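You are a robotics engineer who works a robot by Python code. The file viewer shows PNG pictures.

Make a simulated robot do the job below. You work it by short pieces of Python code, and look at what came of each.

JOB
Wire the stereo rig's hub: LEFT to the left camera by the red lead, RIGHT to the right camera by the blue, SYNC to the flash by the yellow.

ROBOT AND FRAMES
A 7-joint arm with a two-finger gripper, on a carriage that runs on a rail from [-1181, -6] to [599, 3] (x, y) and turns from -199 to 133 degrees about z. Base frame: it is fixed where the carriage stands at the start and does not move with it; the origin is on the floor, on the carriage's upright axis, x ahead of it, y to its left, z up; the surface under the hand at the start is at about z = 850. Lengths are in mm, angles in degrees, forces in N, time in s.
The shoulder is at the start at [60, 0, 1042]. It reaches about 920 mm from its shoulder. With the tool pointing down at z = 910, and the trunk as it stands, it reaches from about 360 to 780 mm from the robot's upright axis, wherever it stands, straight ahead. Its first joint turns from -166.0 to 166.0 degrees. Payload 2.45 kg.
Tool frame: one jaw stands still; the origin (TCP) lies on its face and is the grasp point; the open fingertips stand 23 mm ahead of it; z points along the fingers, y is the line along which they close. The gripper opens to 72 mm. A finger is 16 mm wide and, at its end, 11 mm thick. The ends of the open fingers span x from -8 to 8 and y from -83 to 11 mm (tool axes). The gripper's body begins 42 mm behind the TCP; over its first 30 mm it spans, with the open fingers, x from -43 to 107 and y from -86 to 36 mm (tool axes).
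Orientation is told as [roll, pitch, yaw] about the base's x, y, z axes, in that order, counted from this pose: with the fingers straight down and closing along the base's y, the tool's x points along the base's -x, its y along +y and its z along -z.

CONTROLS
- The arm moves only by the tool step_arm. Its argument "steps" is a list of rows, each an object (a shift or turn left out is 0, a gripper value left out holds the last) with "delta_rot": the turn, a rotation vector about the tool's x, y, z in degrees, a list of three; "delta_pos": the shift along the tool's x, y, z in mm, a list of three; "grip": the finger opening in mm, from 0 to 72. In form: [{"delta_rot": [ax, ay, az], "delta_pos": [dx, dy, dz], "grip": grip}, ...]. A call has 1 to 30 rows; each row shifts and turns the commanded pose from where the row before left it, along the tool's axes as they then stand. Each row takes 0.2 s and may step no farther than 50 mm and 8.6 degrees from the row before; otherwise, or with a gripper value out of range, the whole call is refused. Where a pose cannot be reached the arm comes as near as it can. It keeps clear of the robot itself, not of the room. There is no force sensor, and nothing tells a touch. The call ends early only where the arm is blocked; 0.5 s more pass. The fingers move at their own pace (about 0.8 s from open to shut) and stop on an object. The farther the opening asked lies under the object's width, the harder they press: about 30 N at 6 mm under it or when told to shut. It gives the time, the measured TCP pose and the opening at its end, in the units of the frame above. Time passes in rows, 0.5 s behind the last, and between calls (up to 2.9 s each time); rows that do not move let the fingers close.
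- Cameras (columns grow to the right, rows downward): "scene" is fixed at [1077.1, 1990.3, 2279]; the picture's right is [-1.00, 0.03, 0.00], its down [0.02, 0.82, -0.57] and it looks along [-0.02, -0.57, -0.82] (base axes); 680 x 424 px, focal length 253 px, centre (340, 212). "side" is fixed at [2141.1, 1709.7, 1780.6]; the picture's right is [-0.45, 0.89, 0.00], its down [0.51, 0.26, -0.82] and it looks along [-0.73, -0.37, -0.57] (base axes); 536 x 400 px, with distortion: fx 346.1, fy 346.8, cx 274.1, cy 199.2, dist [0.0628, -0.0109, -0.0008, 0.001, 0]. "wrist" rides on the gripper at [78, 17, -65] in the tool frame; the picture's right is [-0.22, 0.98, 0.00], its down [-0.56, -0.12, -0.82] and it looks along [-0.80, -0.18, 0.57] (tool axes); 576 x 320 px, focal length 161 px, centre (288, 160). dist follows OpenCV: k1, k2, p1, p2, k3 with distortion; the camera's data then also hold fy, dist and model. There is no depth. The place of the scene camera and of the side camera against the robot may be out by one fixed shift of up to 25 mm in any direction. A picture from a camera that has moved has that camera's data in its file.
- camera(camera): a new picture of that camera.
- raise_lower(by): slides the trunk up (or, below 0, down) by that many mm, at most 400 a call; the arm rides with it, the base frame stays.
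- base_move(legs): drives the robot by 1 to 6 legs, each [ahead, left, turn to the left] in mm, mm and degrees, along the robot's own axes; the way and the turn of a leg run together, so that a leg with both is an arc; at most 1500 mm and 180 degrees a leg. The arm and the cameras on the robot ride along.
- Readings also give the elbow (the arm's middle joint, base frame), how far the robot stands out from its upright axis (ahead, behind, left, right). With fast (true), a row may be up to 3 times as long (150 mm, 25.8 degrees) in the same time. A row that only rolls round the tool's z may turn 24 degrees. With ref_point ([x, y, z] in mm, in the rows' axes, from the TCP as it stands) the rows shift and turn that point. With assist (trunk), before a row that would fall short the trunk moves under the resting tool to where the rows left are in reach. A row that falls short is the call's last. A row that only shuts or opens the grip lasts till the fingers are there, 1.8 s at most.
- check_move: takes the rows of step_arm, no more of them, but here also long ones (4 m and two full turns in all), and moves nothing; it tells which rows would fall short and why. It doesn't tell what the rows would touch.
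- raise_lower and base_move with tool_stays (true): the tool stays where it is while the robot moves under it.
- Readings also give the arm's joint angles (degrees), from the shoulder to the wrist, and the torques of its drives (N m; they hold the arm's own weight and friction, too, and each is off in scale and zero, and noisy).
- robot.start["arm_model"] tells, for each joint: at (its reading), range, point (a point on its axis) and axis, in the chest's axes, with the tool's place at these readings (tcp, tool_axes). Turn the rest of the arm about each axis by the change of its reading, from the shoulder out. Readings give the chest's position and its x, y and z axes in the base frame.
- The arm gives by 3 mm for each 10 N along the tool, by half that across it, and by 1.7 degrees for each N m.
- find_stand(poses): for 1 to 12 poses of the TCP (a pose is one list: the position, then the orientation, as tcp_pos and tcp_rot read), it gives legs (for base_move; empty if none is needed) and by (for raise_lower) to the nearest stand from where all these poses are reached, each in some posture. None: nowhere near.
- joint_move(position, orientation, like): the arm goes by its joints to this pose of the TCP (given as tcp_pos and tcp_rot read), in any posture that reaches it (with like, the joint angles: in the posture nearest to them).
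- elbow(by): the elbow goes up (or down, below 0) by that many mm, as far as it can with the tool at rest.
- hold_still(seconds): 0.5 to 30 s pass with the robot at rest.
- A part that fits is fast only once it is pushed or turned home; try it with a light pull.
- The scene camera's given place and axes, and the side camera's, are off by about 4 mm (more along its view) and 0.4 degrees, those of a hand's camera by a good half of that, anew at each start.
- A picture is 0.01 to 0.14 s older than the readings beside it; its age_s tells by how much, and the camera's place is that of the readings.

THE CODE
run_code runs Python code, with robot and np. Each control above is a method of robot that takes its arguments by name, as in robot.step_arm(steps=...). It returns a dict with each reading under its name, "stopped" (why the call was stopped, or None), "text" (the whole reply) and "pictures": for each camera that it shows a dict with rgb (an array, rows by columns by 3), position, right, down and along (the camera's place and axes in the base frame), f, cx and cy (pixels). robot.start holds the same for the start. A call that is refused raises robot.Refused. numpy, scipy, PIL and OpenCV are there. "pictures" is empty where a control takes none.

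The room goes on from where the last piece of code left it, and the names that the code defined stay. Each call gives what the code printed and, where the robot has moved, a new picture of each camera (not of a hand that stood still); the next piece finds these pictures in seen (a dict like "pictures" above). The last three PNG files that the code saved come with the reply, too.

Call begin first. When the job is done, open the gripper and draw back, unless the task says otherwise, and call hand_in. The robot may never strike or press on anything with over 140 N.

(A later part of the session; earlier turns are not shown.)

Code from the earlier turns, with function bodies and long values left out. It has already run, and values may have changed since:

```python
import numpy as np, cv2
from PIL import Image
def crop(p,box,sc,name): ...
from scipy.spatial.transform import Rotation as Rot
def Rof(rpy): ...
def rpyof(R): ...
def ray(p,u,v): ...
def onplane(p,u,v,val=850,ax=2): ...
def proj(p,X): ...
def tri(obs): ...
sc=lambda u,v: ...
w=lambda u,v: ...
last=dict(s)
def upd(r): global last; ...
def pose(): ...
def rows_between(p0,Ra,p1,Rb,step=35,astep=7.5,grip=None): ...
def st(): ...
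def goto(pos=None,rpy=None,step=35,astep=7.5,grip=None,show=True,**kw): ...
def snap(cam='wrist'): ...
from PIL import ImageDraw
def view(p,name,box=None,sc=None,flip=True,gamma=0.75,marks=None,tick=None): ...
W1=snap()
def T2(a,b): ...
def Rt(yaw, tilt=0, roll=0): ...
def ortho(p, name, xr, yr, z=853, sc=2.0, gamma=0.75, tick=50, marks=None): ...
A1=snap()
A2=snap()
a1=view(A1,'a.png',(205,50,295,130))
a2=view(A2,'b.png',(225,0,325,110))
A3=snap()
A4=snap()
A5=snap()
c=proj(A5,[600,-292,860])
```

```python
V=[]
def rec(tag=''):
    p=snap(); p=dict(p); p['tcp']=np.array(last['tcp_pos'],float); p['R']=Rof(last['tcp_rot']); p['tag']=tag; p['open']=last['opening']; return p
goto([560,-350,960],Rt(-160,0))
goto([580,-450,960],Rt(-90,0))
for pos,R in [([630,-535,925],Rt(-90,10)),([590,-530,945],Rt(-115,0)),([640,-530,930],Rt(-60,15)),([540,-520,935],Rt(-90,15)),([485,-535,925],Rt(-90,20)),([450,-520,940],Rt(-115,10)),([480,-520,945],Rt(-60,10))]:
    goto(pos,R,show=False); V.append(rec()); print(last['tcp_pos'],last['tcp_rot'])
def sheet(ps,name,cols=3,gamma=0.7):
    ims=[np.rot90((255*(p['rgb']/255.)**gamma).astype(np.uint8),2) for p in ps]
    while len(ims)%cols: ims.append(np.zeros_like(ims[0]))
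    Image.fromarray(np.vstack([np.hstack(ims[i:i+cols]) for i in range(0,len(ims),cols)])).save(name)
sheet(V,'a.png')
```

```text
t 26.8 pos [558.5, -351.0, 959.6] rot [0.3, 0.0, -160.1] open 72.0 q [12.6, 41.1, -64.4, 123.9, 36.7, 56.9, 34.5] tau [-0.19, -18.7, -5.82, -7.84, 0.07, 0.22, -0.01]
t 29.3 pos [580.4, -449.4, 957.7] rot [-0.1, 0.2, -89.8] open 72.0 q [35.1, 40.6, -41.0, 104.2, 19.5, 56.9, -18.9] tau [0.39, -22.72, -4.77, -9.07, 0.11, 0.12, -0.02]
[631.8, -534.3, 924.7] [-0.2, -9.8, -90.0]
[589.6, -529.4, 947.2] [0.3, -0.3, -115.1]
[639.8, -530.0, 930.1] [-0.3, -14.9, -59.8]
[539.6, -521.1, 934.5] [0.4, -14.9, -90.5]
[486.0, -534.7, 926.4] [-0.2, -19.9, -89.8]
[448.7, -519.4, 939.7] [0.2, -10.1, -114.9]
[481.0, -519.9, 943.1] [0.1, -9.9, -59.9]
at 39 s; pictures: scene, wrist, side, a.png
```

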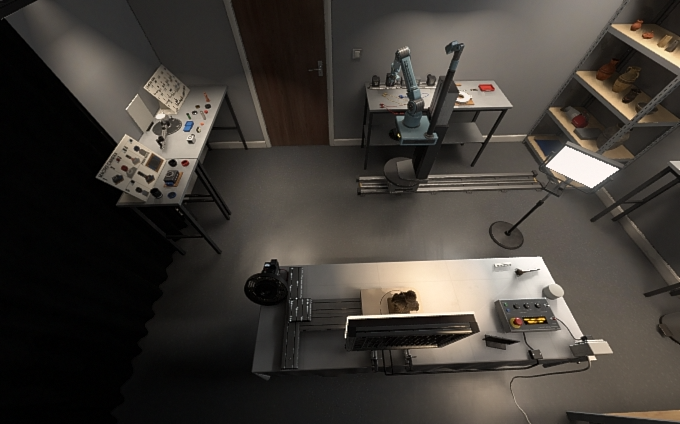

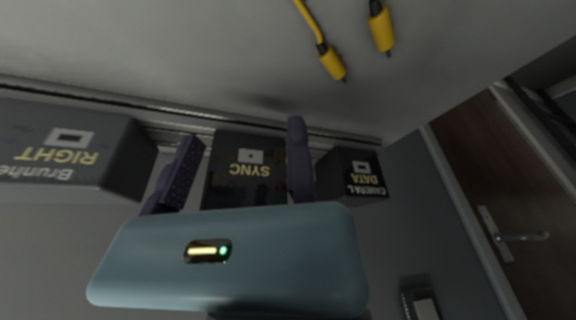

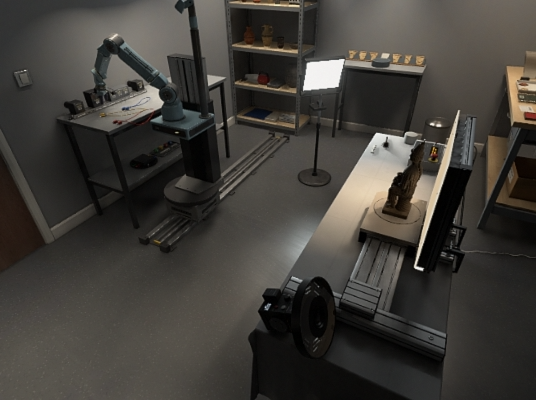

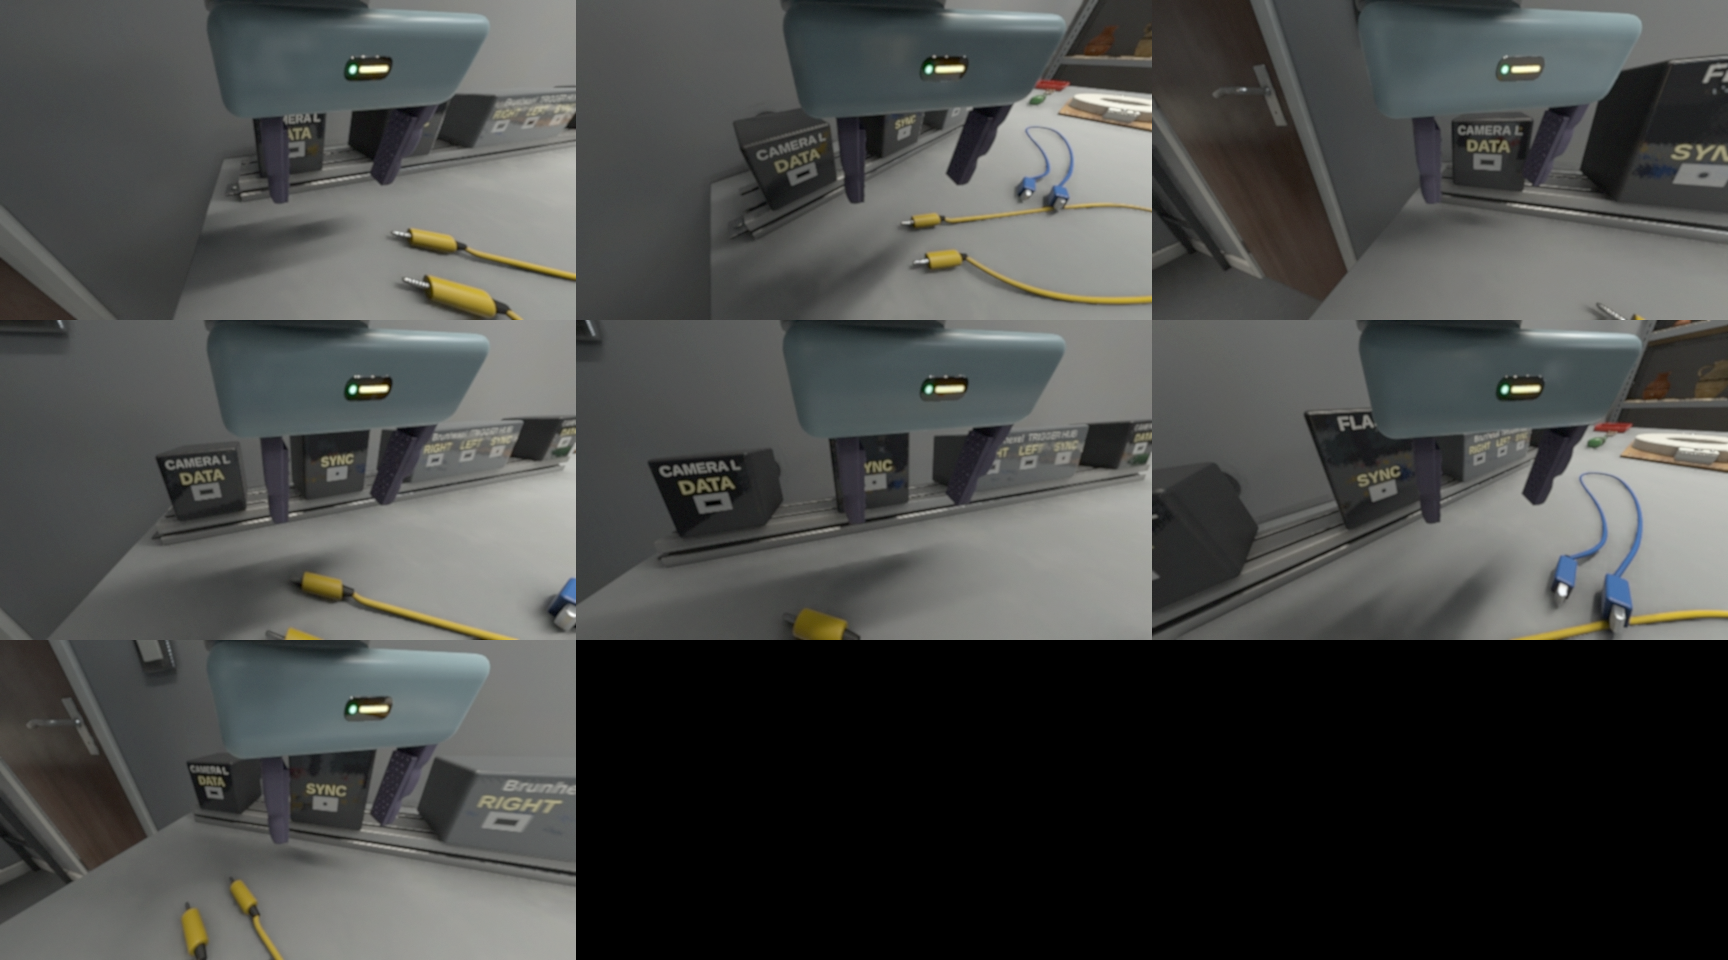

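```python
n0=len(V)
for pos,R in [([380,-530,935],Rt(-90,15)),([335,-540,925],Rt(-90,20)),([280,-540,935],Rt(-90,5)),([270,-535,930],Rt(-60,15)),([230,-535,935],Rt(-115,10)),([215,-540,925],Rt(-90,20)),([130,-535,930],Rt(-90,15)),([70,-535,925],Rt(-90,20)),([70,-530,940],Rt(-60,10)),([60,-530,935],Rt(-115,10)),([200,-450,990],Rt(-90,0)),([420,-440,990],Rt(-90,10))]:
    goto(pos,R,show=False); V.append(rec()); print(last['tcp_pos'],last['tcp_rot'],last['chest position'])
sheet(V[n0:],'a.png')
```

```text
[377.8, -529.5, 936.0] [0.0, -14.9, -90.2] [296.7, 1.4, 1042.1]
[336.2, -540.8, 924.4] [-0.1, -20.1, -90.1] [296.6, 1.3, 1042.0]
[280.8, -540.1, 935.7] [-0.1, -5.1, -89.9] [296.6, 1.7, 1042.0]
[269.4, -536.2, 929.5] [0.1, -15.1, -60.0] [296.4, 1.4, 1042.0]
[229.4, -534.9, 935.6] [0.1, -9.9, -114.8] [296.5, 1.4, 1041.7]
[216.0, -538.3, 923.7] [-0.3, -19.9, -89.8] [296.5, 1.4, 1041.7]
[127.7, -537.2, 930.9] [0.0, -14.7, -90.2] [296.9, 1.3, 1041.7]
[69.6, -534.9, 925.6] [0.1, -20.1, -90.1] [296.5, 1.4, 1041.7]
[72.4, -530.7, 938.4] [-0.1, -10.1, -59.9] [296.6, 1.5, 1041.7]
[59.6, -528.9, 936.8] [0.1, -10.0, -115.2] [296.9, 0.5, 1039.6]
[200.8, -449.9, 989.4] [-0.3, -0.3, -89.7] [296.8, 0.2, 1039.5]
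[419.1, -439.3, 990.4] [0.1, -9.6, -90.0] [296.7, 0.3, 1039.7]
at 56 s; pictures: scene, wrist, side, a.png
```

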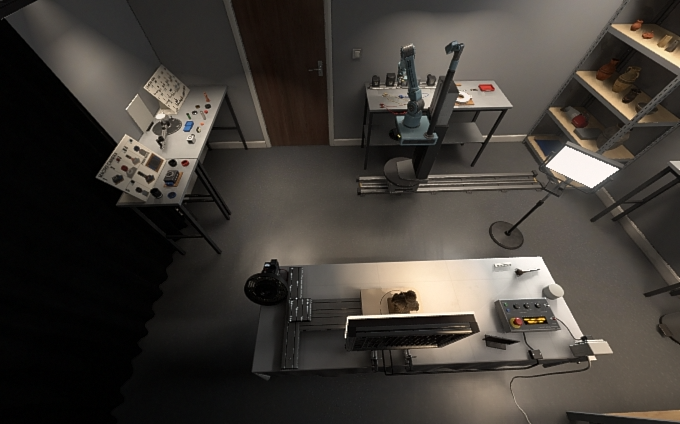

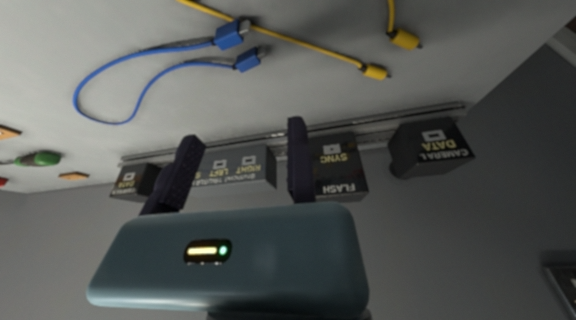

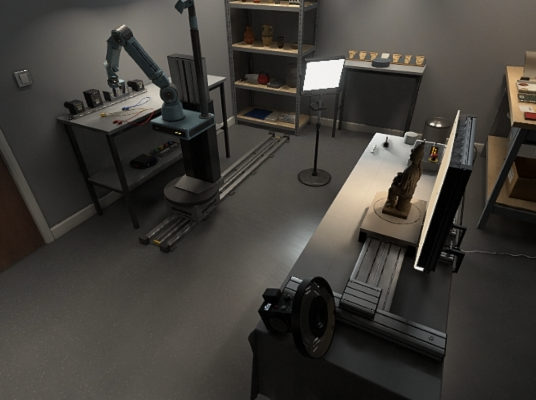

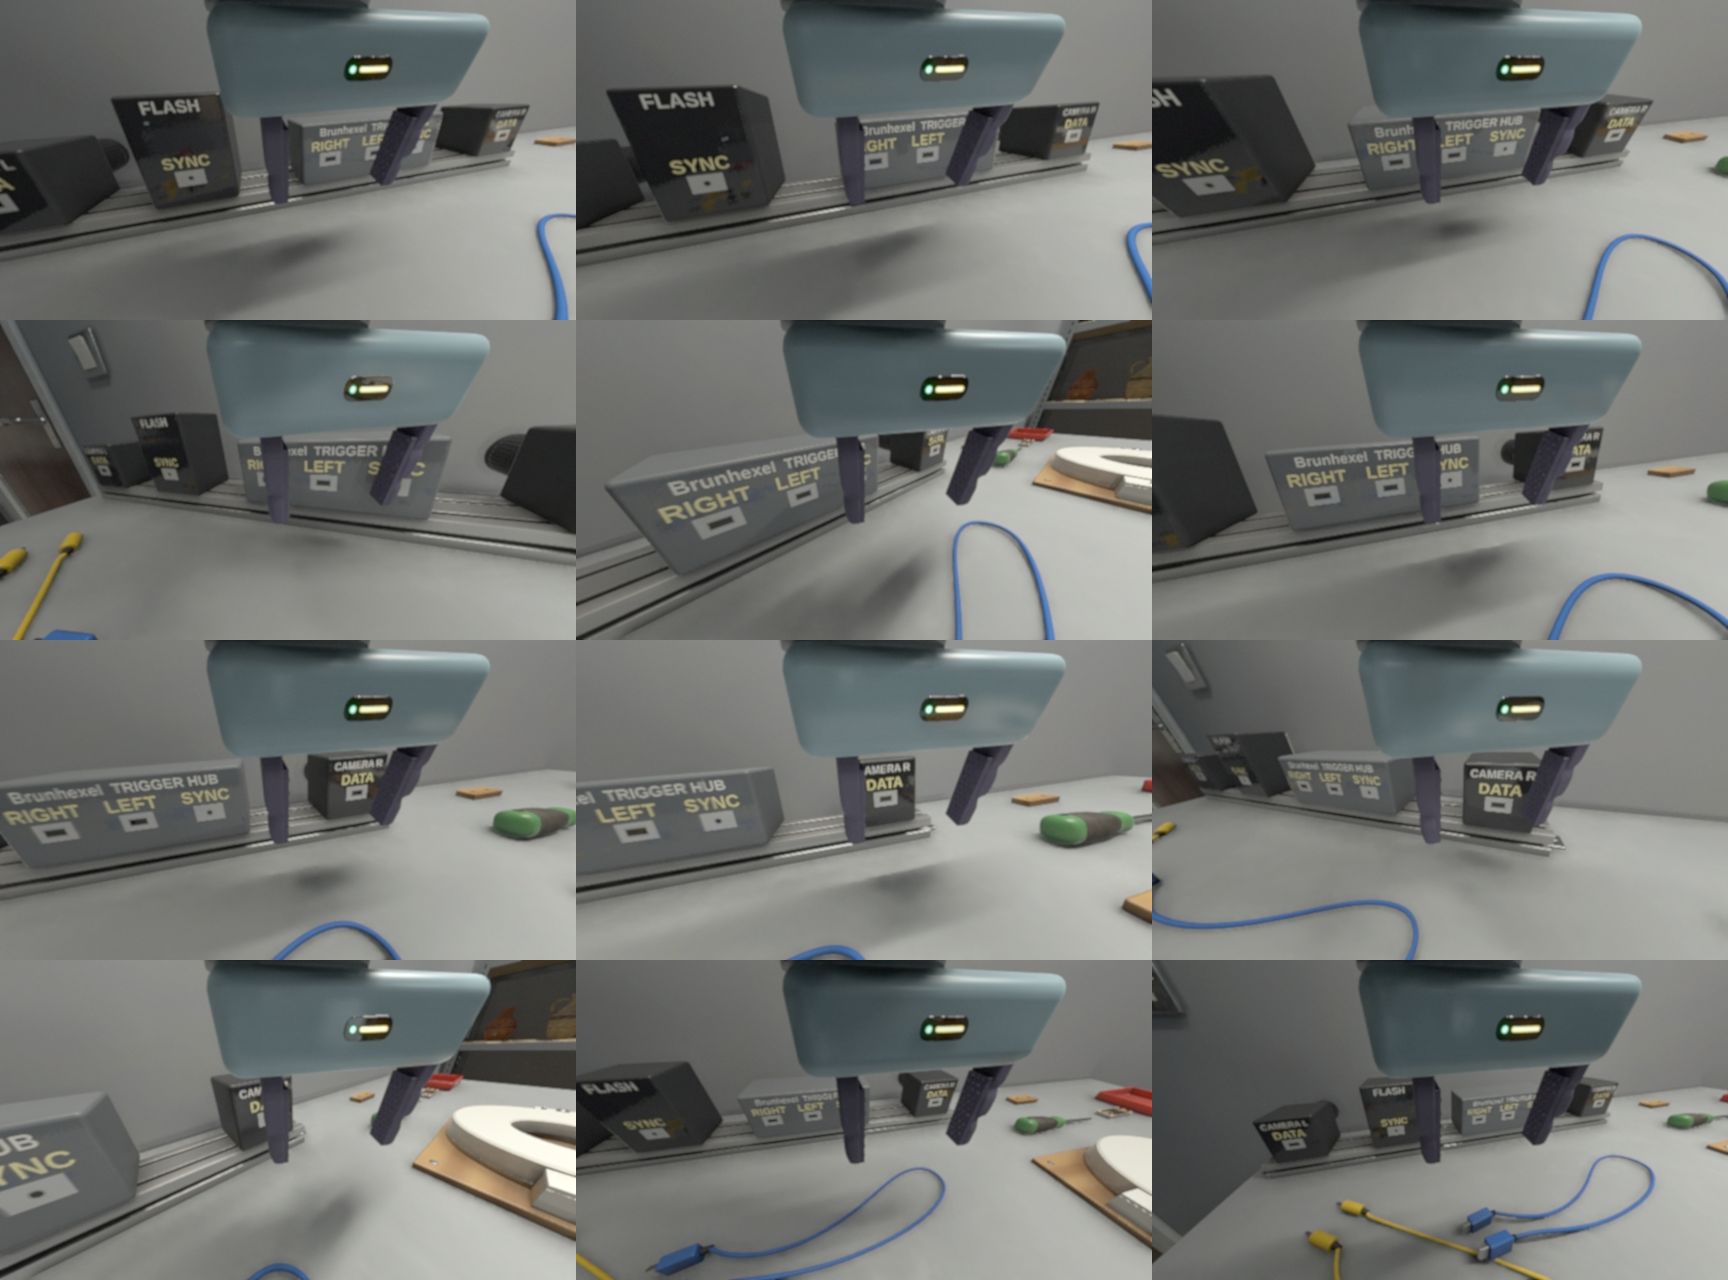

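```python
S={'camL':np.array([612,-599,912.]),'flash':np.array([461,-598,912.]),'RIGHT':np.array([312,-601,911.]),'LEFT':np.array([252.5,-601,911.]),'SYNC':np.array([192.7,-602,911.]),'camR':np.array([42,-602,911.])}
# gripper mask in the wrist picture
gm=np.zeros((320,576),np.uint8)
cv2.fillPoly(gm,[np.array([(84,310),(122,217),(340,200),(356,205),(372,300),(372,320),(84,320)])],1)
gm_body=gm.copy()
cv2.fillPoly(gm,[np.array([(285,115),(305,114),(317,205),(285,205)])],1)
gm_fixed=gm.copy()
cv2.fillPoly(gm,[np.array([(184,133),(196,133),(208,147),(182,215),(136,218),(153,180),(173,156)])],1)
def rect(p,c,hw=24,hh=18,sc=4):
    xs=np.arange(hw,-hw,-1/sc)-0.5/sc;zs=np.arange(hh,-hh,-1/sc)-0.5/sc
    X,Z=np.meshgrid(xs,zs);Pn=np.stack([c[0]+X.ravel(),np.full(X.size,c[1]),c[2]+Z.ravel()],1)
    uv=(proj(p,Pn)-0.5).astype(np.float32)
    return cv2.remap(p['rgb'],uv[:,0].reshape(X.shape),uv[:,1].reshape(X.shape),cv2.INTER_CUBIC)
def visible(p,c,m=None,hw=16,hh=12):
    if m is None:m=gm
    Pn=np.array([c+[a,0,b] for a in np.linspace(-hw,hw,7) for b in np.linspace(-hh,hh,5)])
    if ((Pn-p['position'])@p['along']).min()<20: return False
    uv=proj(p,Pn)
    if uv.min()<1 or uv[:,0].max()>574 or uv[:,1].max()>318: return False
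    return not m[uv[:,1].astype(int),uv[:,0].astype(int)].any()
rows=[];cand={}
for k,c in S.items():
    L=[(i,p) for i,p in enumerate(V) if visible(p,c) and np.linalg.norm(p['position']-c)<330]
    cand[k]=[i for i,p in L];print(k,cand[k])
    ims=[(255*(rect(p,c)/255.)**0.7).astype(np.uint8) for i,p in L][:9]
    while len(ims)<9: ims.append(np.zeros_like(ims[0]))
    rows.append(np.hstack(ims))
Image.fromarray(np.vstack(rows)).save('a.png')
# camera mount in the tool frame from the data
Cs=np.array([p['R'].T@(p['position']-p['tcp']) for p in V]);print(Cs.mean(0),Cs.std(0))
Ms=np.array([p['R'].T@np.array([p['right'],p['down'],p['along']]).T for p in V]);print(np.round(Ms.mean(0),4).tolist(),Ms.std(0).max())
```

```text
camL [1, 2, 3, 4, 6]
flash [1, 3, 5, 6, 7, 8, 9, 10, 18]
RIGHT [3, 5, 6, 7, 9, 11, 12, 13, 15, 17, 18]
LEFT [4, 5, 8, 10, 11, 12, 13, 14, 15, 17]
SYNC [9, 13, 14, 15]
camR [9, 11, 13, 15, 17]
[ 77.9  16.6 -64.8] [1.  0.7 0.8]
[[-0.2177, -0.5597, -0.7996], [0.976, -0.1247, -0.1785], [0.0002, -0.8193, 0.5734]] 0.0018677174938577644
at 56 s; pictures: a.png
```

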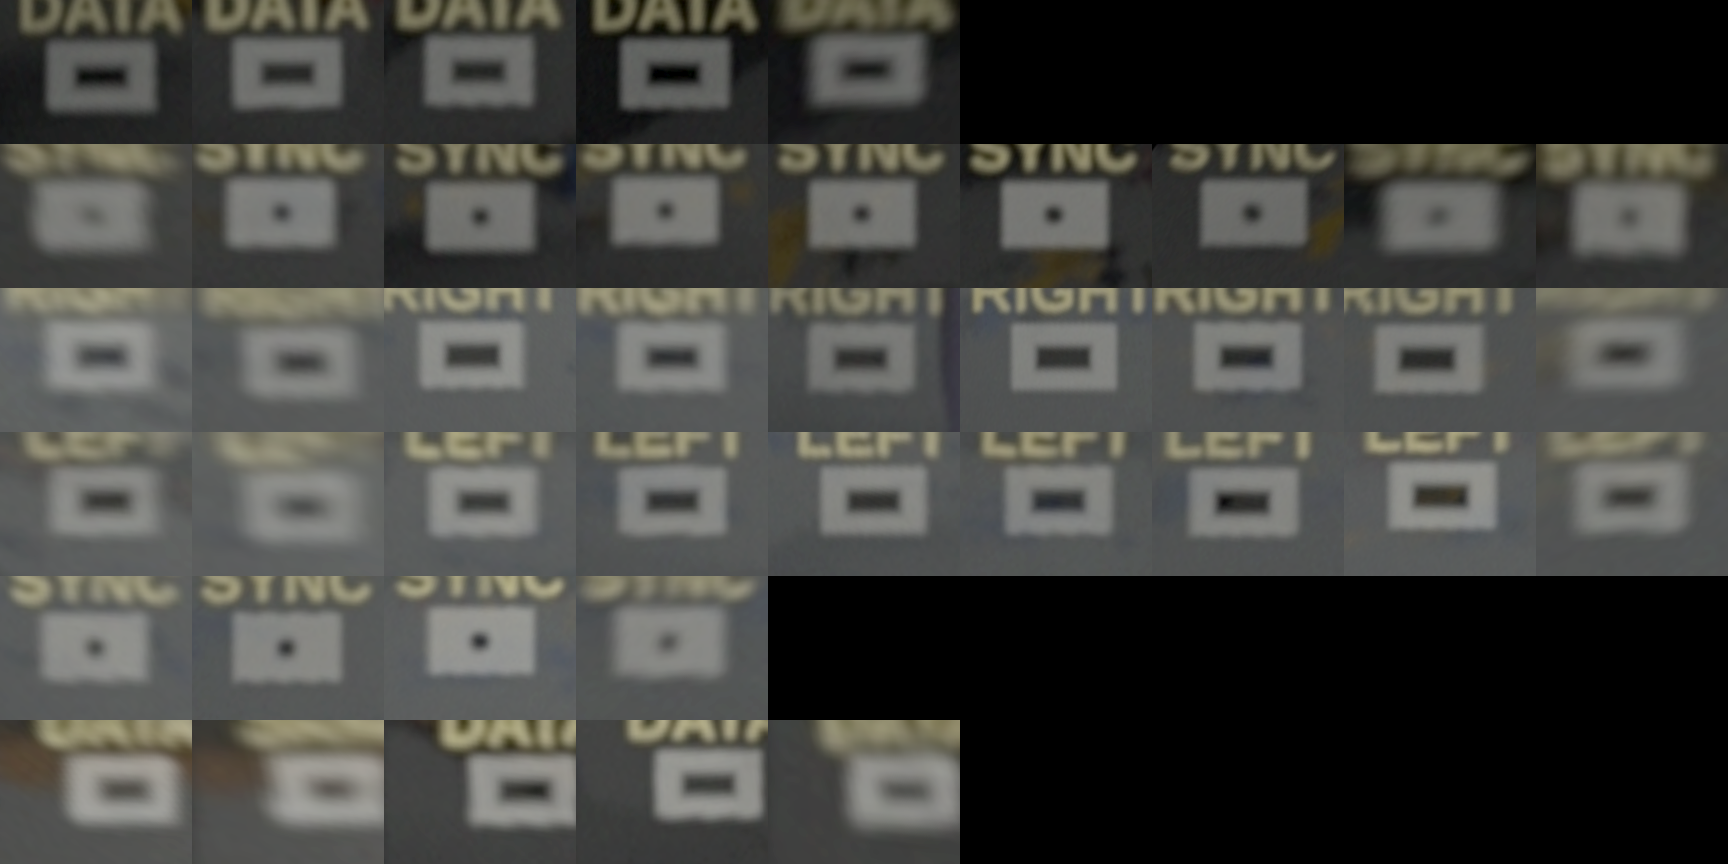

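```python
np.set_printoptions(precision=2,suppress=True)
C0=Cs.mean(0)
r=robot.camera(camera='wrist');print(r['text']);print(r.keys());print(r['pictures']['wrist']['position'],V[-1]['position'],last['tcp_pos'],last['pictures'].keys())
print(last['pictures']['wrist']['position'] if 'wrist' in last['pictures'] else None)
for i in range(3):
    r=upd(robot.hold_still(seconds=0.5));p=snap();print(r['tcp_pos'],r['tcp_rot'],r['joint angles'],p['position'],p['along'])
for i in range(3):
    r=upd(robot.step_arm(steps=[{'delta_pos':[0,0,0]}]));p=snap();print(r['tcp_pos'],r['tcp_rot'],r['joint angles'],p['position'],p['along'])
for i in range(4):
    r=upd(robot.step_arm(steps=[{'delta_pos':[0,1,0]}]));p=snap();print(r['tcp_pos'],r['tcp_rot'],r['joint angles'],p['position'],p['along'])
```

```text
taken
dict_keys(['stopped', 'text', 'taken', 'pictures'])
[ 435.9 -351.3 1041.7] [ 435.9 -351.3 1041.7] [419.1, -439.3, 990.4] dict_keys([])
None
[419.0, -439.2, 990.4] [0.1, -9.6, -89.9] [49.7, 26.7, -39.8, 120.5, 21.4, 37.5, -30.5] [ 435.7 -351.2 1041.7] [-0.18 -0.88 -0.43]
[418.9, -439.2, 990.4] [0.2, -9.6, -89.9] [49.7, 26.7, -39.8, 120.5, 21.4, 37.5, -30.5] [ 435.6 -351.2 1041.8] [-0.18 -0.88 -0.43]
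[418.9, -439.2, 990.4] [0.1, -9.6, -89.9] [49.7, 26.7, -39.8, 120.5, 21.4, 37.5, -30.5] [ 435.6 -351.2 1041.8] [-0.18 -0.88 -0.43]
[418.9, -439.2, 990.4] [0.1, -9.6, -89.9] [49.7, 26.7, -39.8, 120.5, 21.4, 37.5, -30.5] [ 435.6 -351.2 1041.8] [-0.18 -0.88 -0.43]
[418.9, -439.2, 990.4] [0.1, -9.6, -89.9] [49.7, 26.7, -39.8, 120.5, 21.4, 37.5, -30.5] [ 435.6 -351.2 1041.8] [-0.18 -0.88 -0.43]
[418.9, -439.2, 990.4] [0.1, -9.6, -89.9] [49.7, 26.7, -39.8, 120.5, 21.4, 37.5, -30.5] [ 435.6 -351.2 1041.8] [-0.18 -0.88 -0.43]
[419.6, -438.2, 991.4] [0.1, -9.6, -89.9] [49.6, 26.7, -39.8, 120.4, 21.4, 37.5, -30.4] [ 436.8 -353.1 1040.3] [-0.18 -0.88 -0.43]
[421.0, -440.1, 989.5] [0.1, -9.6, -89.9] [49.6, 26.8, -39.7, 120.4, 21.5, 37.3, -30.3] [ 437.1 -351.9 1040. ] [-0.18 -0.88 -0.43]
[421.3, -441.1, 990.0] [0.1, -9.6, -89.9] [49.4, 26.9, -39.7, 120.4, 21.5, 37.3, -30.2] [ 438.1 -351.8 1041. ] [-0.18 -0.88 -0.43]
[421.2, -441.2, 990.0] [0.1, -9.6, -89.9] [49.4, 26.9, -39.7, 120.4, 21.5, 37.3, -30.2] [ 438.  -351.9 1041. ] [-0.18 -0.88 -0.43]
at 60 s; pictures: scene, wrist, side
```

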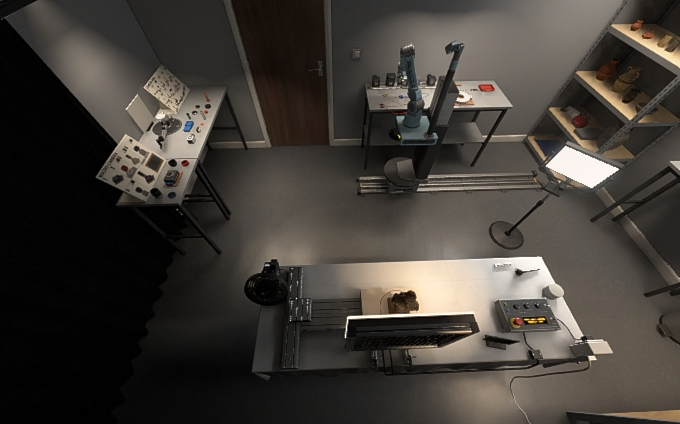

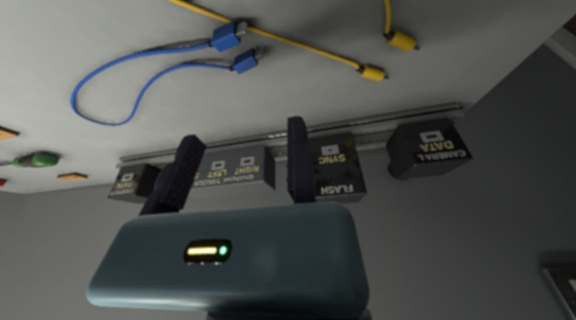

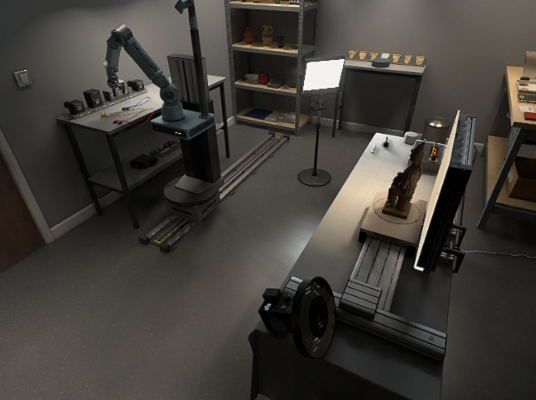

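```python
from scipy.optimize import least_squares
from scipy.special import erf
from scipy.ndimage import gaussian_filter
S['camR']=np.array([32,-602,911.])
ROUND={'flash','SYNC'}
def planexy(p,U,Vv,yv):
    d=((U-p['cx'])/p['f'])[...,None]*p['right']+((Vv-p['cy'])/p['f'])[...,None]*p['down']+p['along']
    t=(yv-p['position'][1])/d[...,1]
    return p['position'][0]+t*d[...,0],p['position'][2]+t*d[...,2]
PW,PH=13.3,8.5
def fitplate(p,k,c=None,free=False,mask=None,ret=False):
    if c is None:c=S[k]
    uv=proj(p,np.array([c+[a,0,b] for a in(-20,20) for b in(-14,14)]))
    u0,v0=np.maximum(np.floor(uv.min(0)).astype(int)-3,0);u1,v1=np.minimum(np.ceil(uv.max(0)).astype(int)+3,[576,320])
    n=3
    U,Vv=np.meshgrid(u0+(np.arange((u1-u0)*n)+.5)/n,v0+(np.arange((v1-v0)*n)+.5)/n)
    X,Z=planexy(p,U,Vv,c[1]);X=X-c[0];Z=Z-c[2]
    ds=lambda A:A.reshape(v1-v0,n,u1-u0,n).mean((1,3))
    Xc,Zc=ds(X),ds(Z)
    img=p['rgb'][v0:v1,u0:u1].astype(float)[...,2]*0.6+p['rgb'][v0:v1,u0:u1].astype(float)[...,1]*0.4
    ok=np.ones_like(img,bool) if mask is None else (mask[v0:v1,u0:u1]==0)
    sg=lambda d:0.5+0.5*erf(d/0.35)
    def model(q,m):
        x=X-q[0];z=Z-q[1]
        w,h=(q[3],q[4]) if free else (PW,PH)
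        pl=sg(w-abs(x))*sg(h-abs(z))
        ho=sg(2.2-np.hypot(x,z)) if k in ROUND else sg(6.6-abs(x))*sg(2.7-abs(z))
        A=np.stack([np.ones(m.sum()),ds(gaussian_filter(pl,abs(q[2])*n))[m],ds(gaussian_filter(ho,abs(q[2])*n))[m]],1)
        co=np.linalg.lstsq(A,img[m],rcond=None)[0]
        return A@co-img[m],co
    q=np.array([0,0,0.8,PW,PH] if free else [0,0,0.8])
    for it in range(3):
        m=(abs(Xc-q[0])<PW+3)&(Zc-q[1]<PH+1.2)&(Zc-q[1]>-PH-3)&ok
        o=least_squares(lambda q:model(q,m)[0],q,diff_step=None,x_scale=1.0,loss='soft_l1',f_scale=6);q=o.x
    res,co=model(q,m)
    return proj(p,c+[q[0],0,q[1]]),q,res.std()/abs(co[1])
OBS=[]
for k,c in S.items():
    for i,p in enumerate(V):
        if visible(p,c) and np.linalg.norm(p['position']-c)<400:
            uv,q,e=fitplate(p,k,free=True)
            print(k,i,round(np.linalg.norm(p['position']-c)),q,round(e,3))
            if e<0.1: OBS.append((k,i,uv))
```

```text
camL 1 169 [-1.36 -1.02  0.91 13.52  8.79] 0.04
camL 2 169 [ 0.17 -0.29  0.88 13.52  8.56] 0.035
camL 3 190 [ 0.16  0.23  0.89 13.51  8.58] 0.036
camL 4 200 [-0.76 -0.5   0.92 13.51  8.6 ] 0.054
camL 6 242 [-0.99  0.67  0.97 13.72  8.52] 0.039
camL 18 330 [ 0.6  -0.9   0.89 13.63  8.69] 0.038
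flash 1 242 [ 1.08  0.3   0.96 13.87  8.71] 0.026
flash 3 206 [ 1.76  0.85  0.88 13.4   8.48] 0.029
flash 5 175 [-0.15  0.02  0.99 13.45  8.46] 0.036
flash 6 180 [ 1.53  1.45 -0.91 13.16  8.3 ] 0.032
flash 7 185 [ 0.31  0.64  0.9  13.27  8.3 ] 0.042
flash 8 192 [ 0.3   0.33  0.96 13.29  8.26] 0.034
flash 9 229 [-1.42  0.85  0.94 13.14  8.16] 0.037
flash 10 276 [-0.21 -0.18  0.93 13.82  8.3 ] 0.039
flash 17 361 [-2.44  0.67  0.97 13.47  8.45] 0.026
flash 18 280 [ 0.62 -0.4   0.9  13.64  8.77] 0.032
RIGHT 0 376 [ 1.24  0.41  0.94 13.44  7.82] 0.113
RIGHT 3 308 [-1.22  1.05  0.94 13.37  8.52] 0.055
RIGHT 5 256 [-3.11 -0.62  0.92 13.74  8.53] 0.035
RIGHT 6 230 [ 1.93  1.23  1.03 12.98  8.24] 0.067
RIGHT 7 196 [-0.01  0.76  0.88 13.38  8.43] 0.047
RIGHT 9 165 [ 0.6   0.51  0.9  13.24  8.39] 0.078
RIGHT 11 159 [-2.01  0.69  0.89 13.2   8.31] 0.067
RIGHT 12 183 [ 0.17  0.84  0.9  13.36  8.37] 0.062
RIGHT 13 238 [ 2.85  0.25 -1.06 13.44  8.46] 0.084
RIGHT 15 322 [ 1.41  1.63  0.97 13.43  8.4 ] 0.06
RIGHT 17 285 [-1.1   0.25  0.79 13.39  8.53] 0.049
RIGHT 18 308 [-1.19 -0.67  0.84 13.44  8.68] 0.041
LEFT 3 357 [-1.28  0.89  1.   13.26  8.12] 0.077
LEFT 4 301 [-2.23  0.61  0.99 13.03  8.22] 0.085
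LEFT 5 302 [-3.72 -0.57  0.96 13.99  8.66] 0.037
LEFT 8 191 [-0.83  0.51  0.91 13.28  8.42] 0.042
LEFT 10 166 [-0.21  0.74  0.9  13.29  8.43] 0.054
LEFT 11 159 [-2.43  0.89  0.89 13.26  8.39] 0.071
LEFT 12 165 [-0.72  0.86  0.87 13.3   8.4 ] 0.046
LEFT 13 201 [ 1.15  0.35  0.95 13.48  8.44] 0.069
LEFT 14 235 [-0.59  2.01 -1.03 13.37  8.26] 0.071
LEFT 15 274 [ 0.25  1.79  0.89 13.73  8.59] 0.049
LEFT 17 271 [-1.71  0.4   0.86 13.29  8.52] 0.043
LEFT 18 336 [-1.88 -0.56  0.86 13.62  8.78] 0.041
SYNC 4 353 [-3.78  0.66 -0.93 12.94  8.28] 0.058
SYNC 5 353 [-5.19 -1.63  0.92 13.59  8.08] 0.057
SYNC 9 196 [ 0.24  0.24  0.88 13.11  8.33] 0.04
SYNC 13 177 [ 0.19  0.13  0.83 13.53  8.55] 0.045
SYNC 14 199 [-0.34  1.79  0.88 13.25  8.27] 0.053
SYNC 15 232 [ 0.49  1.62  0.9  13.54  8.56] 0.043
camR 8 361 [-0.31  0.44  1.14 13.95  8.59] 0.078
camR 9 313 [ 3.25  0.47 -0.94 13.4   8.27] 0.048
camR 11 295 [-0.78  0.62  0.87 13.93  8.38] 0.045
camR 13 205 [-1.02  0.32  0.89 13.64  8.69] 0.052
camR 14 177 [ 0.67  1.76 -0.88 13.43  8.41] 0.045
camR 15 176 [ 0.9   2.01 -0.89 13.32  8.53] 0.043
camR 17 327 [-0.34  0.52  0.98 13.68  8.7 ] 0.039
at 60 s; pictures: none, as the robot has not moved
```

```python
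M0=Rot.from_matrix(Ms.mean(0)).as_matrix(); C0=Cs.mean(0)
def toolpose(p):
    Mc=np.array([p['right'],p['down'],p['along']]).T
    R=Rot.from_matrix(np.array([p['R'],Rot.from_matrix(Mc).as_matrix()@M0.T])).mean().as_matrix()
    return (p['tcp']+p['position']-R@C0)/2,R
def mkcam(t,R,C,M,rgb=None,f=160.7):
    A=R@M
    return dict(position=t+R@C,right=A[:,0],down=A[:,1],along=A[:,2],f=f,cx=288.,cy=160.,rgb=rgb)
TP=[toolpose(p) for p in V]; keys=list(S)
def unpack(x):
    Ss={k:x[3*j:3*j+3] for j,k in enumerate(keys)}
    return Ss,C0+x[18:21],M0@Rot.from_rotvec(np.radians(x[21:24])).as_matrix(),x[24:].reshape(-1,6)
def resid(x):
    Ss,C,M,E=unpack(x);r=[]
    cams=[mkcam(t+e[:3],Rot.from_rotvec(np.radians(e[3:])).as_matrix()@R,C,M) for (t,R),e in zip(TP,E)]
    for k,i,uv in OBS: r+=list((proj(cams[i],Ss[k])-uv)/0.12)
    return np.concatenate([r,x[18:21]/1.8,x[21:24]/0.2,(E/[.45,.45,.45,.08,.08,.08]).ravel()])
x0=np.concatenate([np.concatenate([S[k] for k in keys]),np.zeros(6+6*len(V))])
o=least_squares(resid,x0);Ss,C1,M1,E=unpack(o.x)
sd=np.sqrt(np.diag(np.linalg.inv(o.jac.T@o.jac)))
print('chi2',2*o.cost,'dof',2*len(OBS)-18)
for j,k in enumerate(keys): print(k,Ss[k],sd[3*j:3*j+3])
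print('dC',o.x[18:21],sd[18:21],'dM',o.x[21:24],sd[21:24]);print(E.std(0))
def toolcam(rgb=None,C=None,M=None): return mkcam(np.zeros(3),np.eye(3),C1 if C is None else C,M1 if M is None else M,rgb)
tc=toolcam(V[14]['rgb'])
pts=[(x,y,z) for x in(-8,8) for y in(0,11,-72,-83) for z in(23,)]+[(x,y,z) for x in(-8,8) for y in(0,-72) for z in(0,-20)]
iv=view(tc,'a.png',(150,100,330,220),marks=proj(tc,np.array(pts,float)),gamma=0.5)
```

```text
chi2 46.5459704341458 dof 86
camL [ 612.7  -596.74  910.08] [0.48 0.57 1.06]
flash [ 462.81 -597.54  910.16] [0.48 0.44 1.01]
RIGHT [ 312.83 -598.5   910.23] [0.48 0.38 1.01]
LEFT [ 252.84 -598.89  910.24] [0.48 0.39 1.02]
SYNC [ 192.83 -599.34  910.31] [0.48 0.41 1.02]
camR [  33.1  -600.16  910.44] [0.52 0.57 1.05]
dC [2.43 1.29 1.56] [0.43 0.49 0.99] dM [-0.14 -0.02 -0.06] [0.07 0.06 0.05]
[0.31 0.38 0.19 0.01 0.03 0.02]
a.png box [150, 100, 330, 220] sc 7.778 size (1400, 933)
at 60 s; pictures: a.png
```

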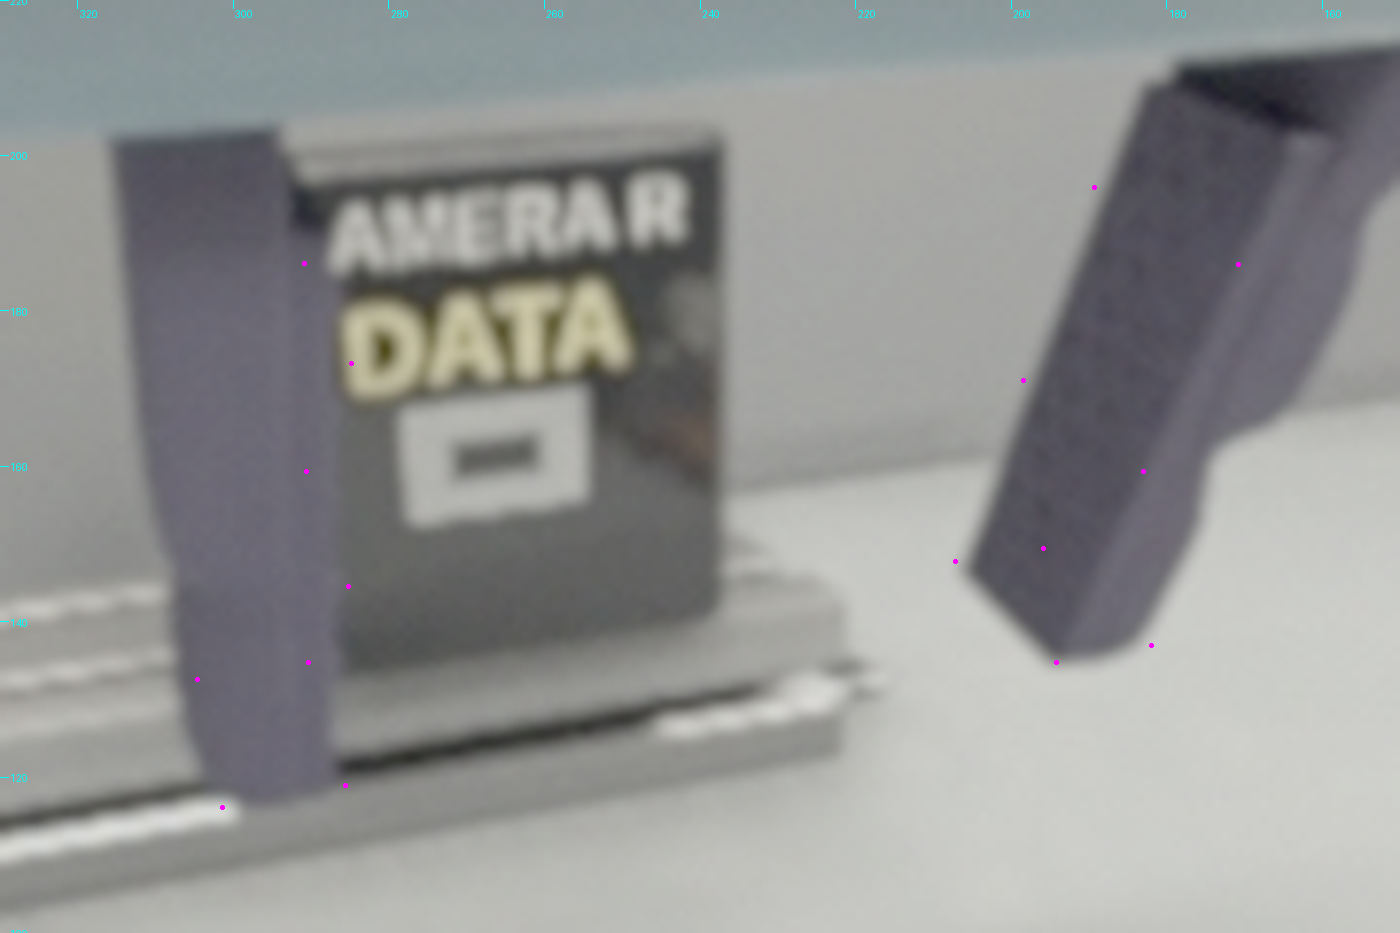

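```python
S={k:v.copy() for k,v in Ss.items()}
def cam(p):
    if 'tcp' in p: t,R=toolpose(p)
    else:
        R=Rot.from_matrix(np.array([p['right'],p['down'],p['along']]).T).as_matrix()@M0.T; t=p['position']-R@C0
    c=mkcam(t,R,C1,M1,p['rgb']); c['t']=t;c['Rt']=R;c['open']=p.get('open',72); return c
def chroma(rgb,col):
    a=rgb.astype(float); r,g,b=a[...,0],a[...,1],a[...,2]; s_=a.sum(-1)/3+12
    return {'red':(r-(g+b)/2)/s_,'blue':(b-r)/s_,'yellow':((r+g)/2-b)/s_}[col]
def Rp(yaw,pitch=0,roll=0): return Rot.from_euler('ZYX',[yaw,-pitch,roll],degrees=True).as_matrix()  # x = plug axis toward tip; pitch>0 tip up
def boxpts(L,W,H,r=1.2,x0=0):
    pts=[]
    for sx in(-1,1):
        for sy in(-1,1):
            for sz in(-1,1):
                c=np.array([sx*(L/2-r)+x0,sy*(W/2-r),sz*(H/2-r)])
                for d in[(1,0,0),(0,1,0),(0,0,1),(.707,.707,0),(.707,0,.707),(0,.707,.707),(.577,.577,.577)]: pts.append(c+r*np.array(d)*[sx,sy,sz])
    return np.array(pts)
def cylpts(L,D,x0=0):
    a=np.linspace(0,2*np.pi,24,endpoint=False)
    return np.array([(x0+sx*L/2,D/2*np.cos(t),D/2*np.sin(t)) for sx in(-1,1) for t in a])
from scipy.spatial import ConvexHull
def sdist(uv,U,Vv):
    eq=ConvexHull(uv).equations
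    return (U[...,None]*eq[:,0]+Vv[...,None]*eq[:,1]+eq[:,2]).max(-1)
def fingermask(c,opening,grow=1.5):
    U,Vv=np.meshgrid(np.arange(576)+.5,np.arange(320)+.5);m=gm_body>0
    tc=toolcam()
    for y0,y1 in((0.7,12),(-opening-0.7,-opening-13)):
        uv=proj(tc,np.array([(x,y,z) for x in(-7.5,7.5) for y in(y0,y1) for z in(23,-35)],float))
        m=m|(sdist(uv,U,Vv)<grow)
    return m
THR={'red':0.45,'blue':0.45,'yellow':0.45}
def fitplug(cams,col,q0,shape,free=(0,1,2,3),prior=None,verbose=True):
    # q = x,y,z,yaw,pitch,roll,L,W,H
    q=np.array(q0,float);free=list(free)
    def pts(q): return (boxpts(*q[6:9]) if shape=='box' else cylpts(q[6],q[7]))@Rp(*q[3:6]).T+q[:3]
    D=[]
    for c in cams:
        D.append((c,np.clip((chroma(c['rgb'],col)/THR[col]-1)*0.9+0.5,0,1),fingermask(c,c['open'])))
    U,Vv=np.meshgrid(np.arange(576)+.5,np.arange(320)+.5)
    for band,sig in((9,2.5),(5,1.5),(3,1.0),(3,1.0)):
        sel=[]
        for c,ch,fm in D:
            uv=proj(c,pts(q));u0,v0=np.clip(uv.min(0)-12,0,[576,320]).astype(int);u1,v1=np.clip(uv.max(0)+12,0,[576,320]).astype(int)
            sl=(slice(v0,v1),slice(u0,u1));d=sdist(uv,U[sl],Vv[sl]);m=(abs(d)<band)&~fm[sl]
            sel.append((c,U[sl][m],Vv[sl][m],ch[sl][m]))
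        def f(x):
            qq=q.copy();qq[free]=x;P_=pts(qq)
            r=[0.5-0.5*erf(sdist(proj(c,P_),u,v)/sig)-ch for c,u,v,ch in sel]
            if prior is not None: r.append((qq-np.array(q0))[free]/np.array(prior)[free]*0.5)
            return np.concatenate(r)
        o=least_squares(f,q[free],loss='soft_l1',f_scale=0.2);q[free]=o.x
    if verbose: print(col,q,'rms',round(float(o.fun.std()),3))
    return q
TIP={'box':(10.,12,4.5),'cyl':(16,3.5)}
def overlay(cams,q,shape,name,half=40,gamma=0.6,extra=None):
    ims=[]
    for c in cams:
        R=Rp(*q[3:6]);cu=proj(c,q[:3]);u0,v0=int(cu[0]-half),int(cu[1]-half);sc=int(480/(2*half))
        im=Image.fromarray((255*(c['rgb']/255.)**gamma).astype(np.uint8)).crop((u0,v0,u0+2*half,v0+2*half)).resize((2*half*sc,)*2,Image.LANCZOS);d=ImageDraw.Draw(im)
        if shape=='box': parts=[boxpts(*q[6:9]),boxpts(*TIP['box'],r=1.8,x0=q[6]/2+TIP['box'][0]/2)]
        else: parts=[cylpts(q[6],q[7]),cylpts(*TIP['cyl'],x0=q[6]/2+TIP['cyl'][0]/2)]
        for P_ in parts:
            uv=proj(c,P_@R.T+q[:3]);h=(uv[ConvexHull(uv).vertices]-[u0,v0])*sc
            d.line([tuple(x) for x in h]+[tuple(h[0])],fill=(0,255,0))
        if extra is not None:
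            for P_ in extra:
                h=(proj(c,P_)-[u0,v0])*sc; d.line([tuple(x) for x in h]+[tuple(h[0])],fill=(255,0,255))
        ims.append(np.array(im.rotate(180)))
    cols=min(3,len(ims))
    while len(ims)%cols: ims.append(np.zeros_like(ims[0]))
    Image.fromarray(np.vstack([np.hstack(ims[i:i+cols]) for i in range(0,len(ims),cols)])).save(name)
cs=[cam(A1),cam(A2),cam(A5)]
qA=fitplug(cs,'red',[586,-312,859,0,0,90,28,18,11],'box',free=range(9));overlay(cs,qA,'box','a.png')
cs=[cam(V[1]),cam(V[5]),cam(V[18]),cam(W1)]
qb1=fitplug(cs,'blue',[373,-458,859,15,0,90,*qA[6:]],'box',free=range(6));overlay(cs,qb1,'box','b.png',30)
qb2=fitplug(cs,'blue',[365,-430,863,8,5,90,*qA[6:]],'box',free=range(6));overlay(cs,qb2,'box','c.png',30)
```

```text
red [ 584.44 -311.91  857.25   -0.83   -1.07   91.67   26.34   15.72    9.74] rms 0.319
blue [ 372.83 -455.17  861.82   12.22   25.83   87.17   26.34   15.72    9.74] rms 0.37
blue [ 366.39 -427.59  864.1     2.82   32.53  105.77   26.34   15.72    9.74] rms 0.409
at 60 s; pictures: a.png, b.png, c.png
```

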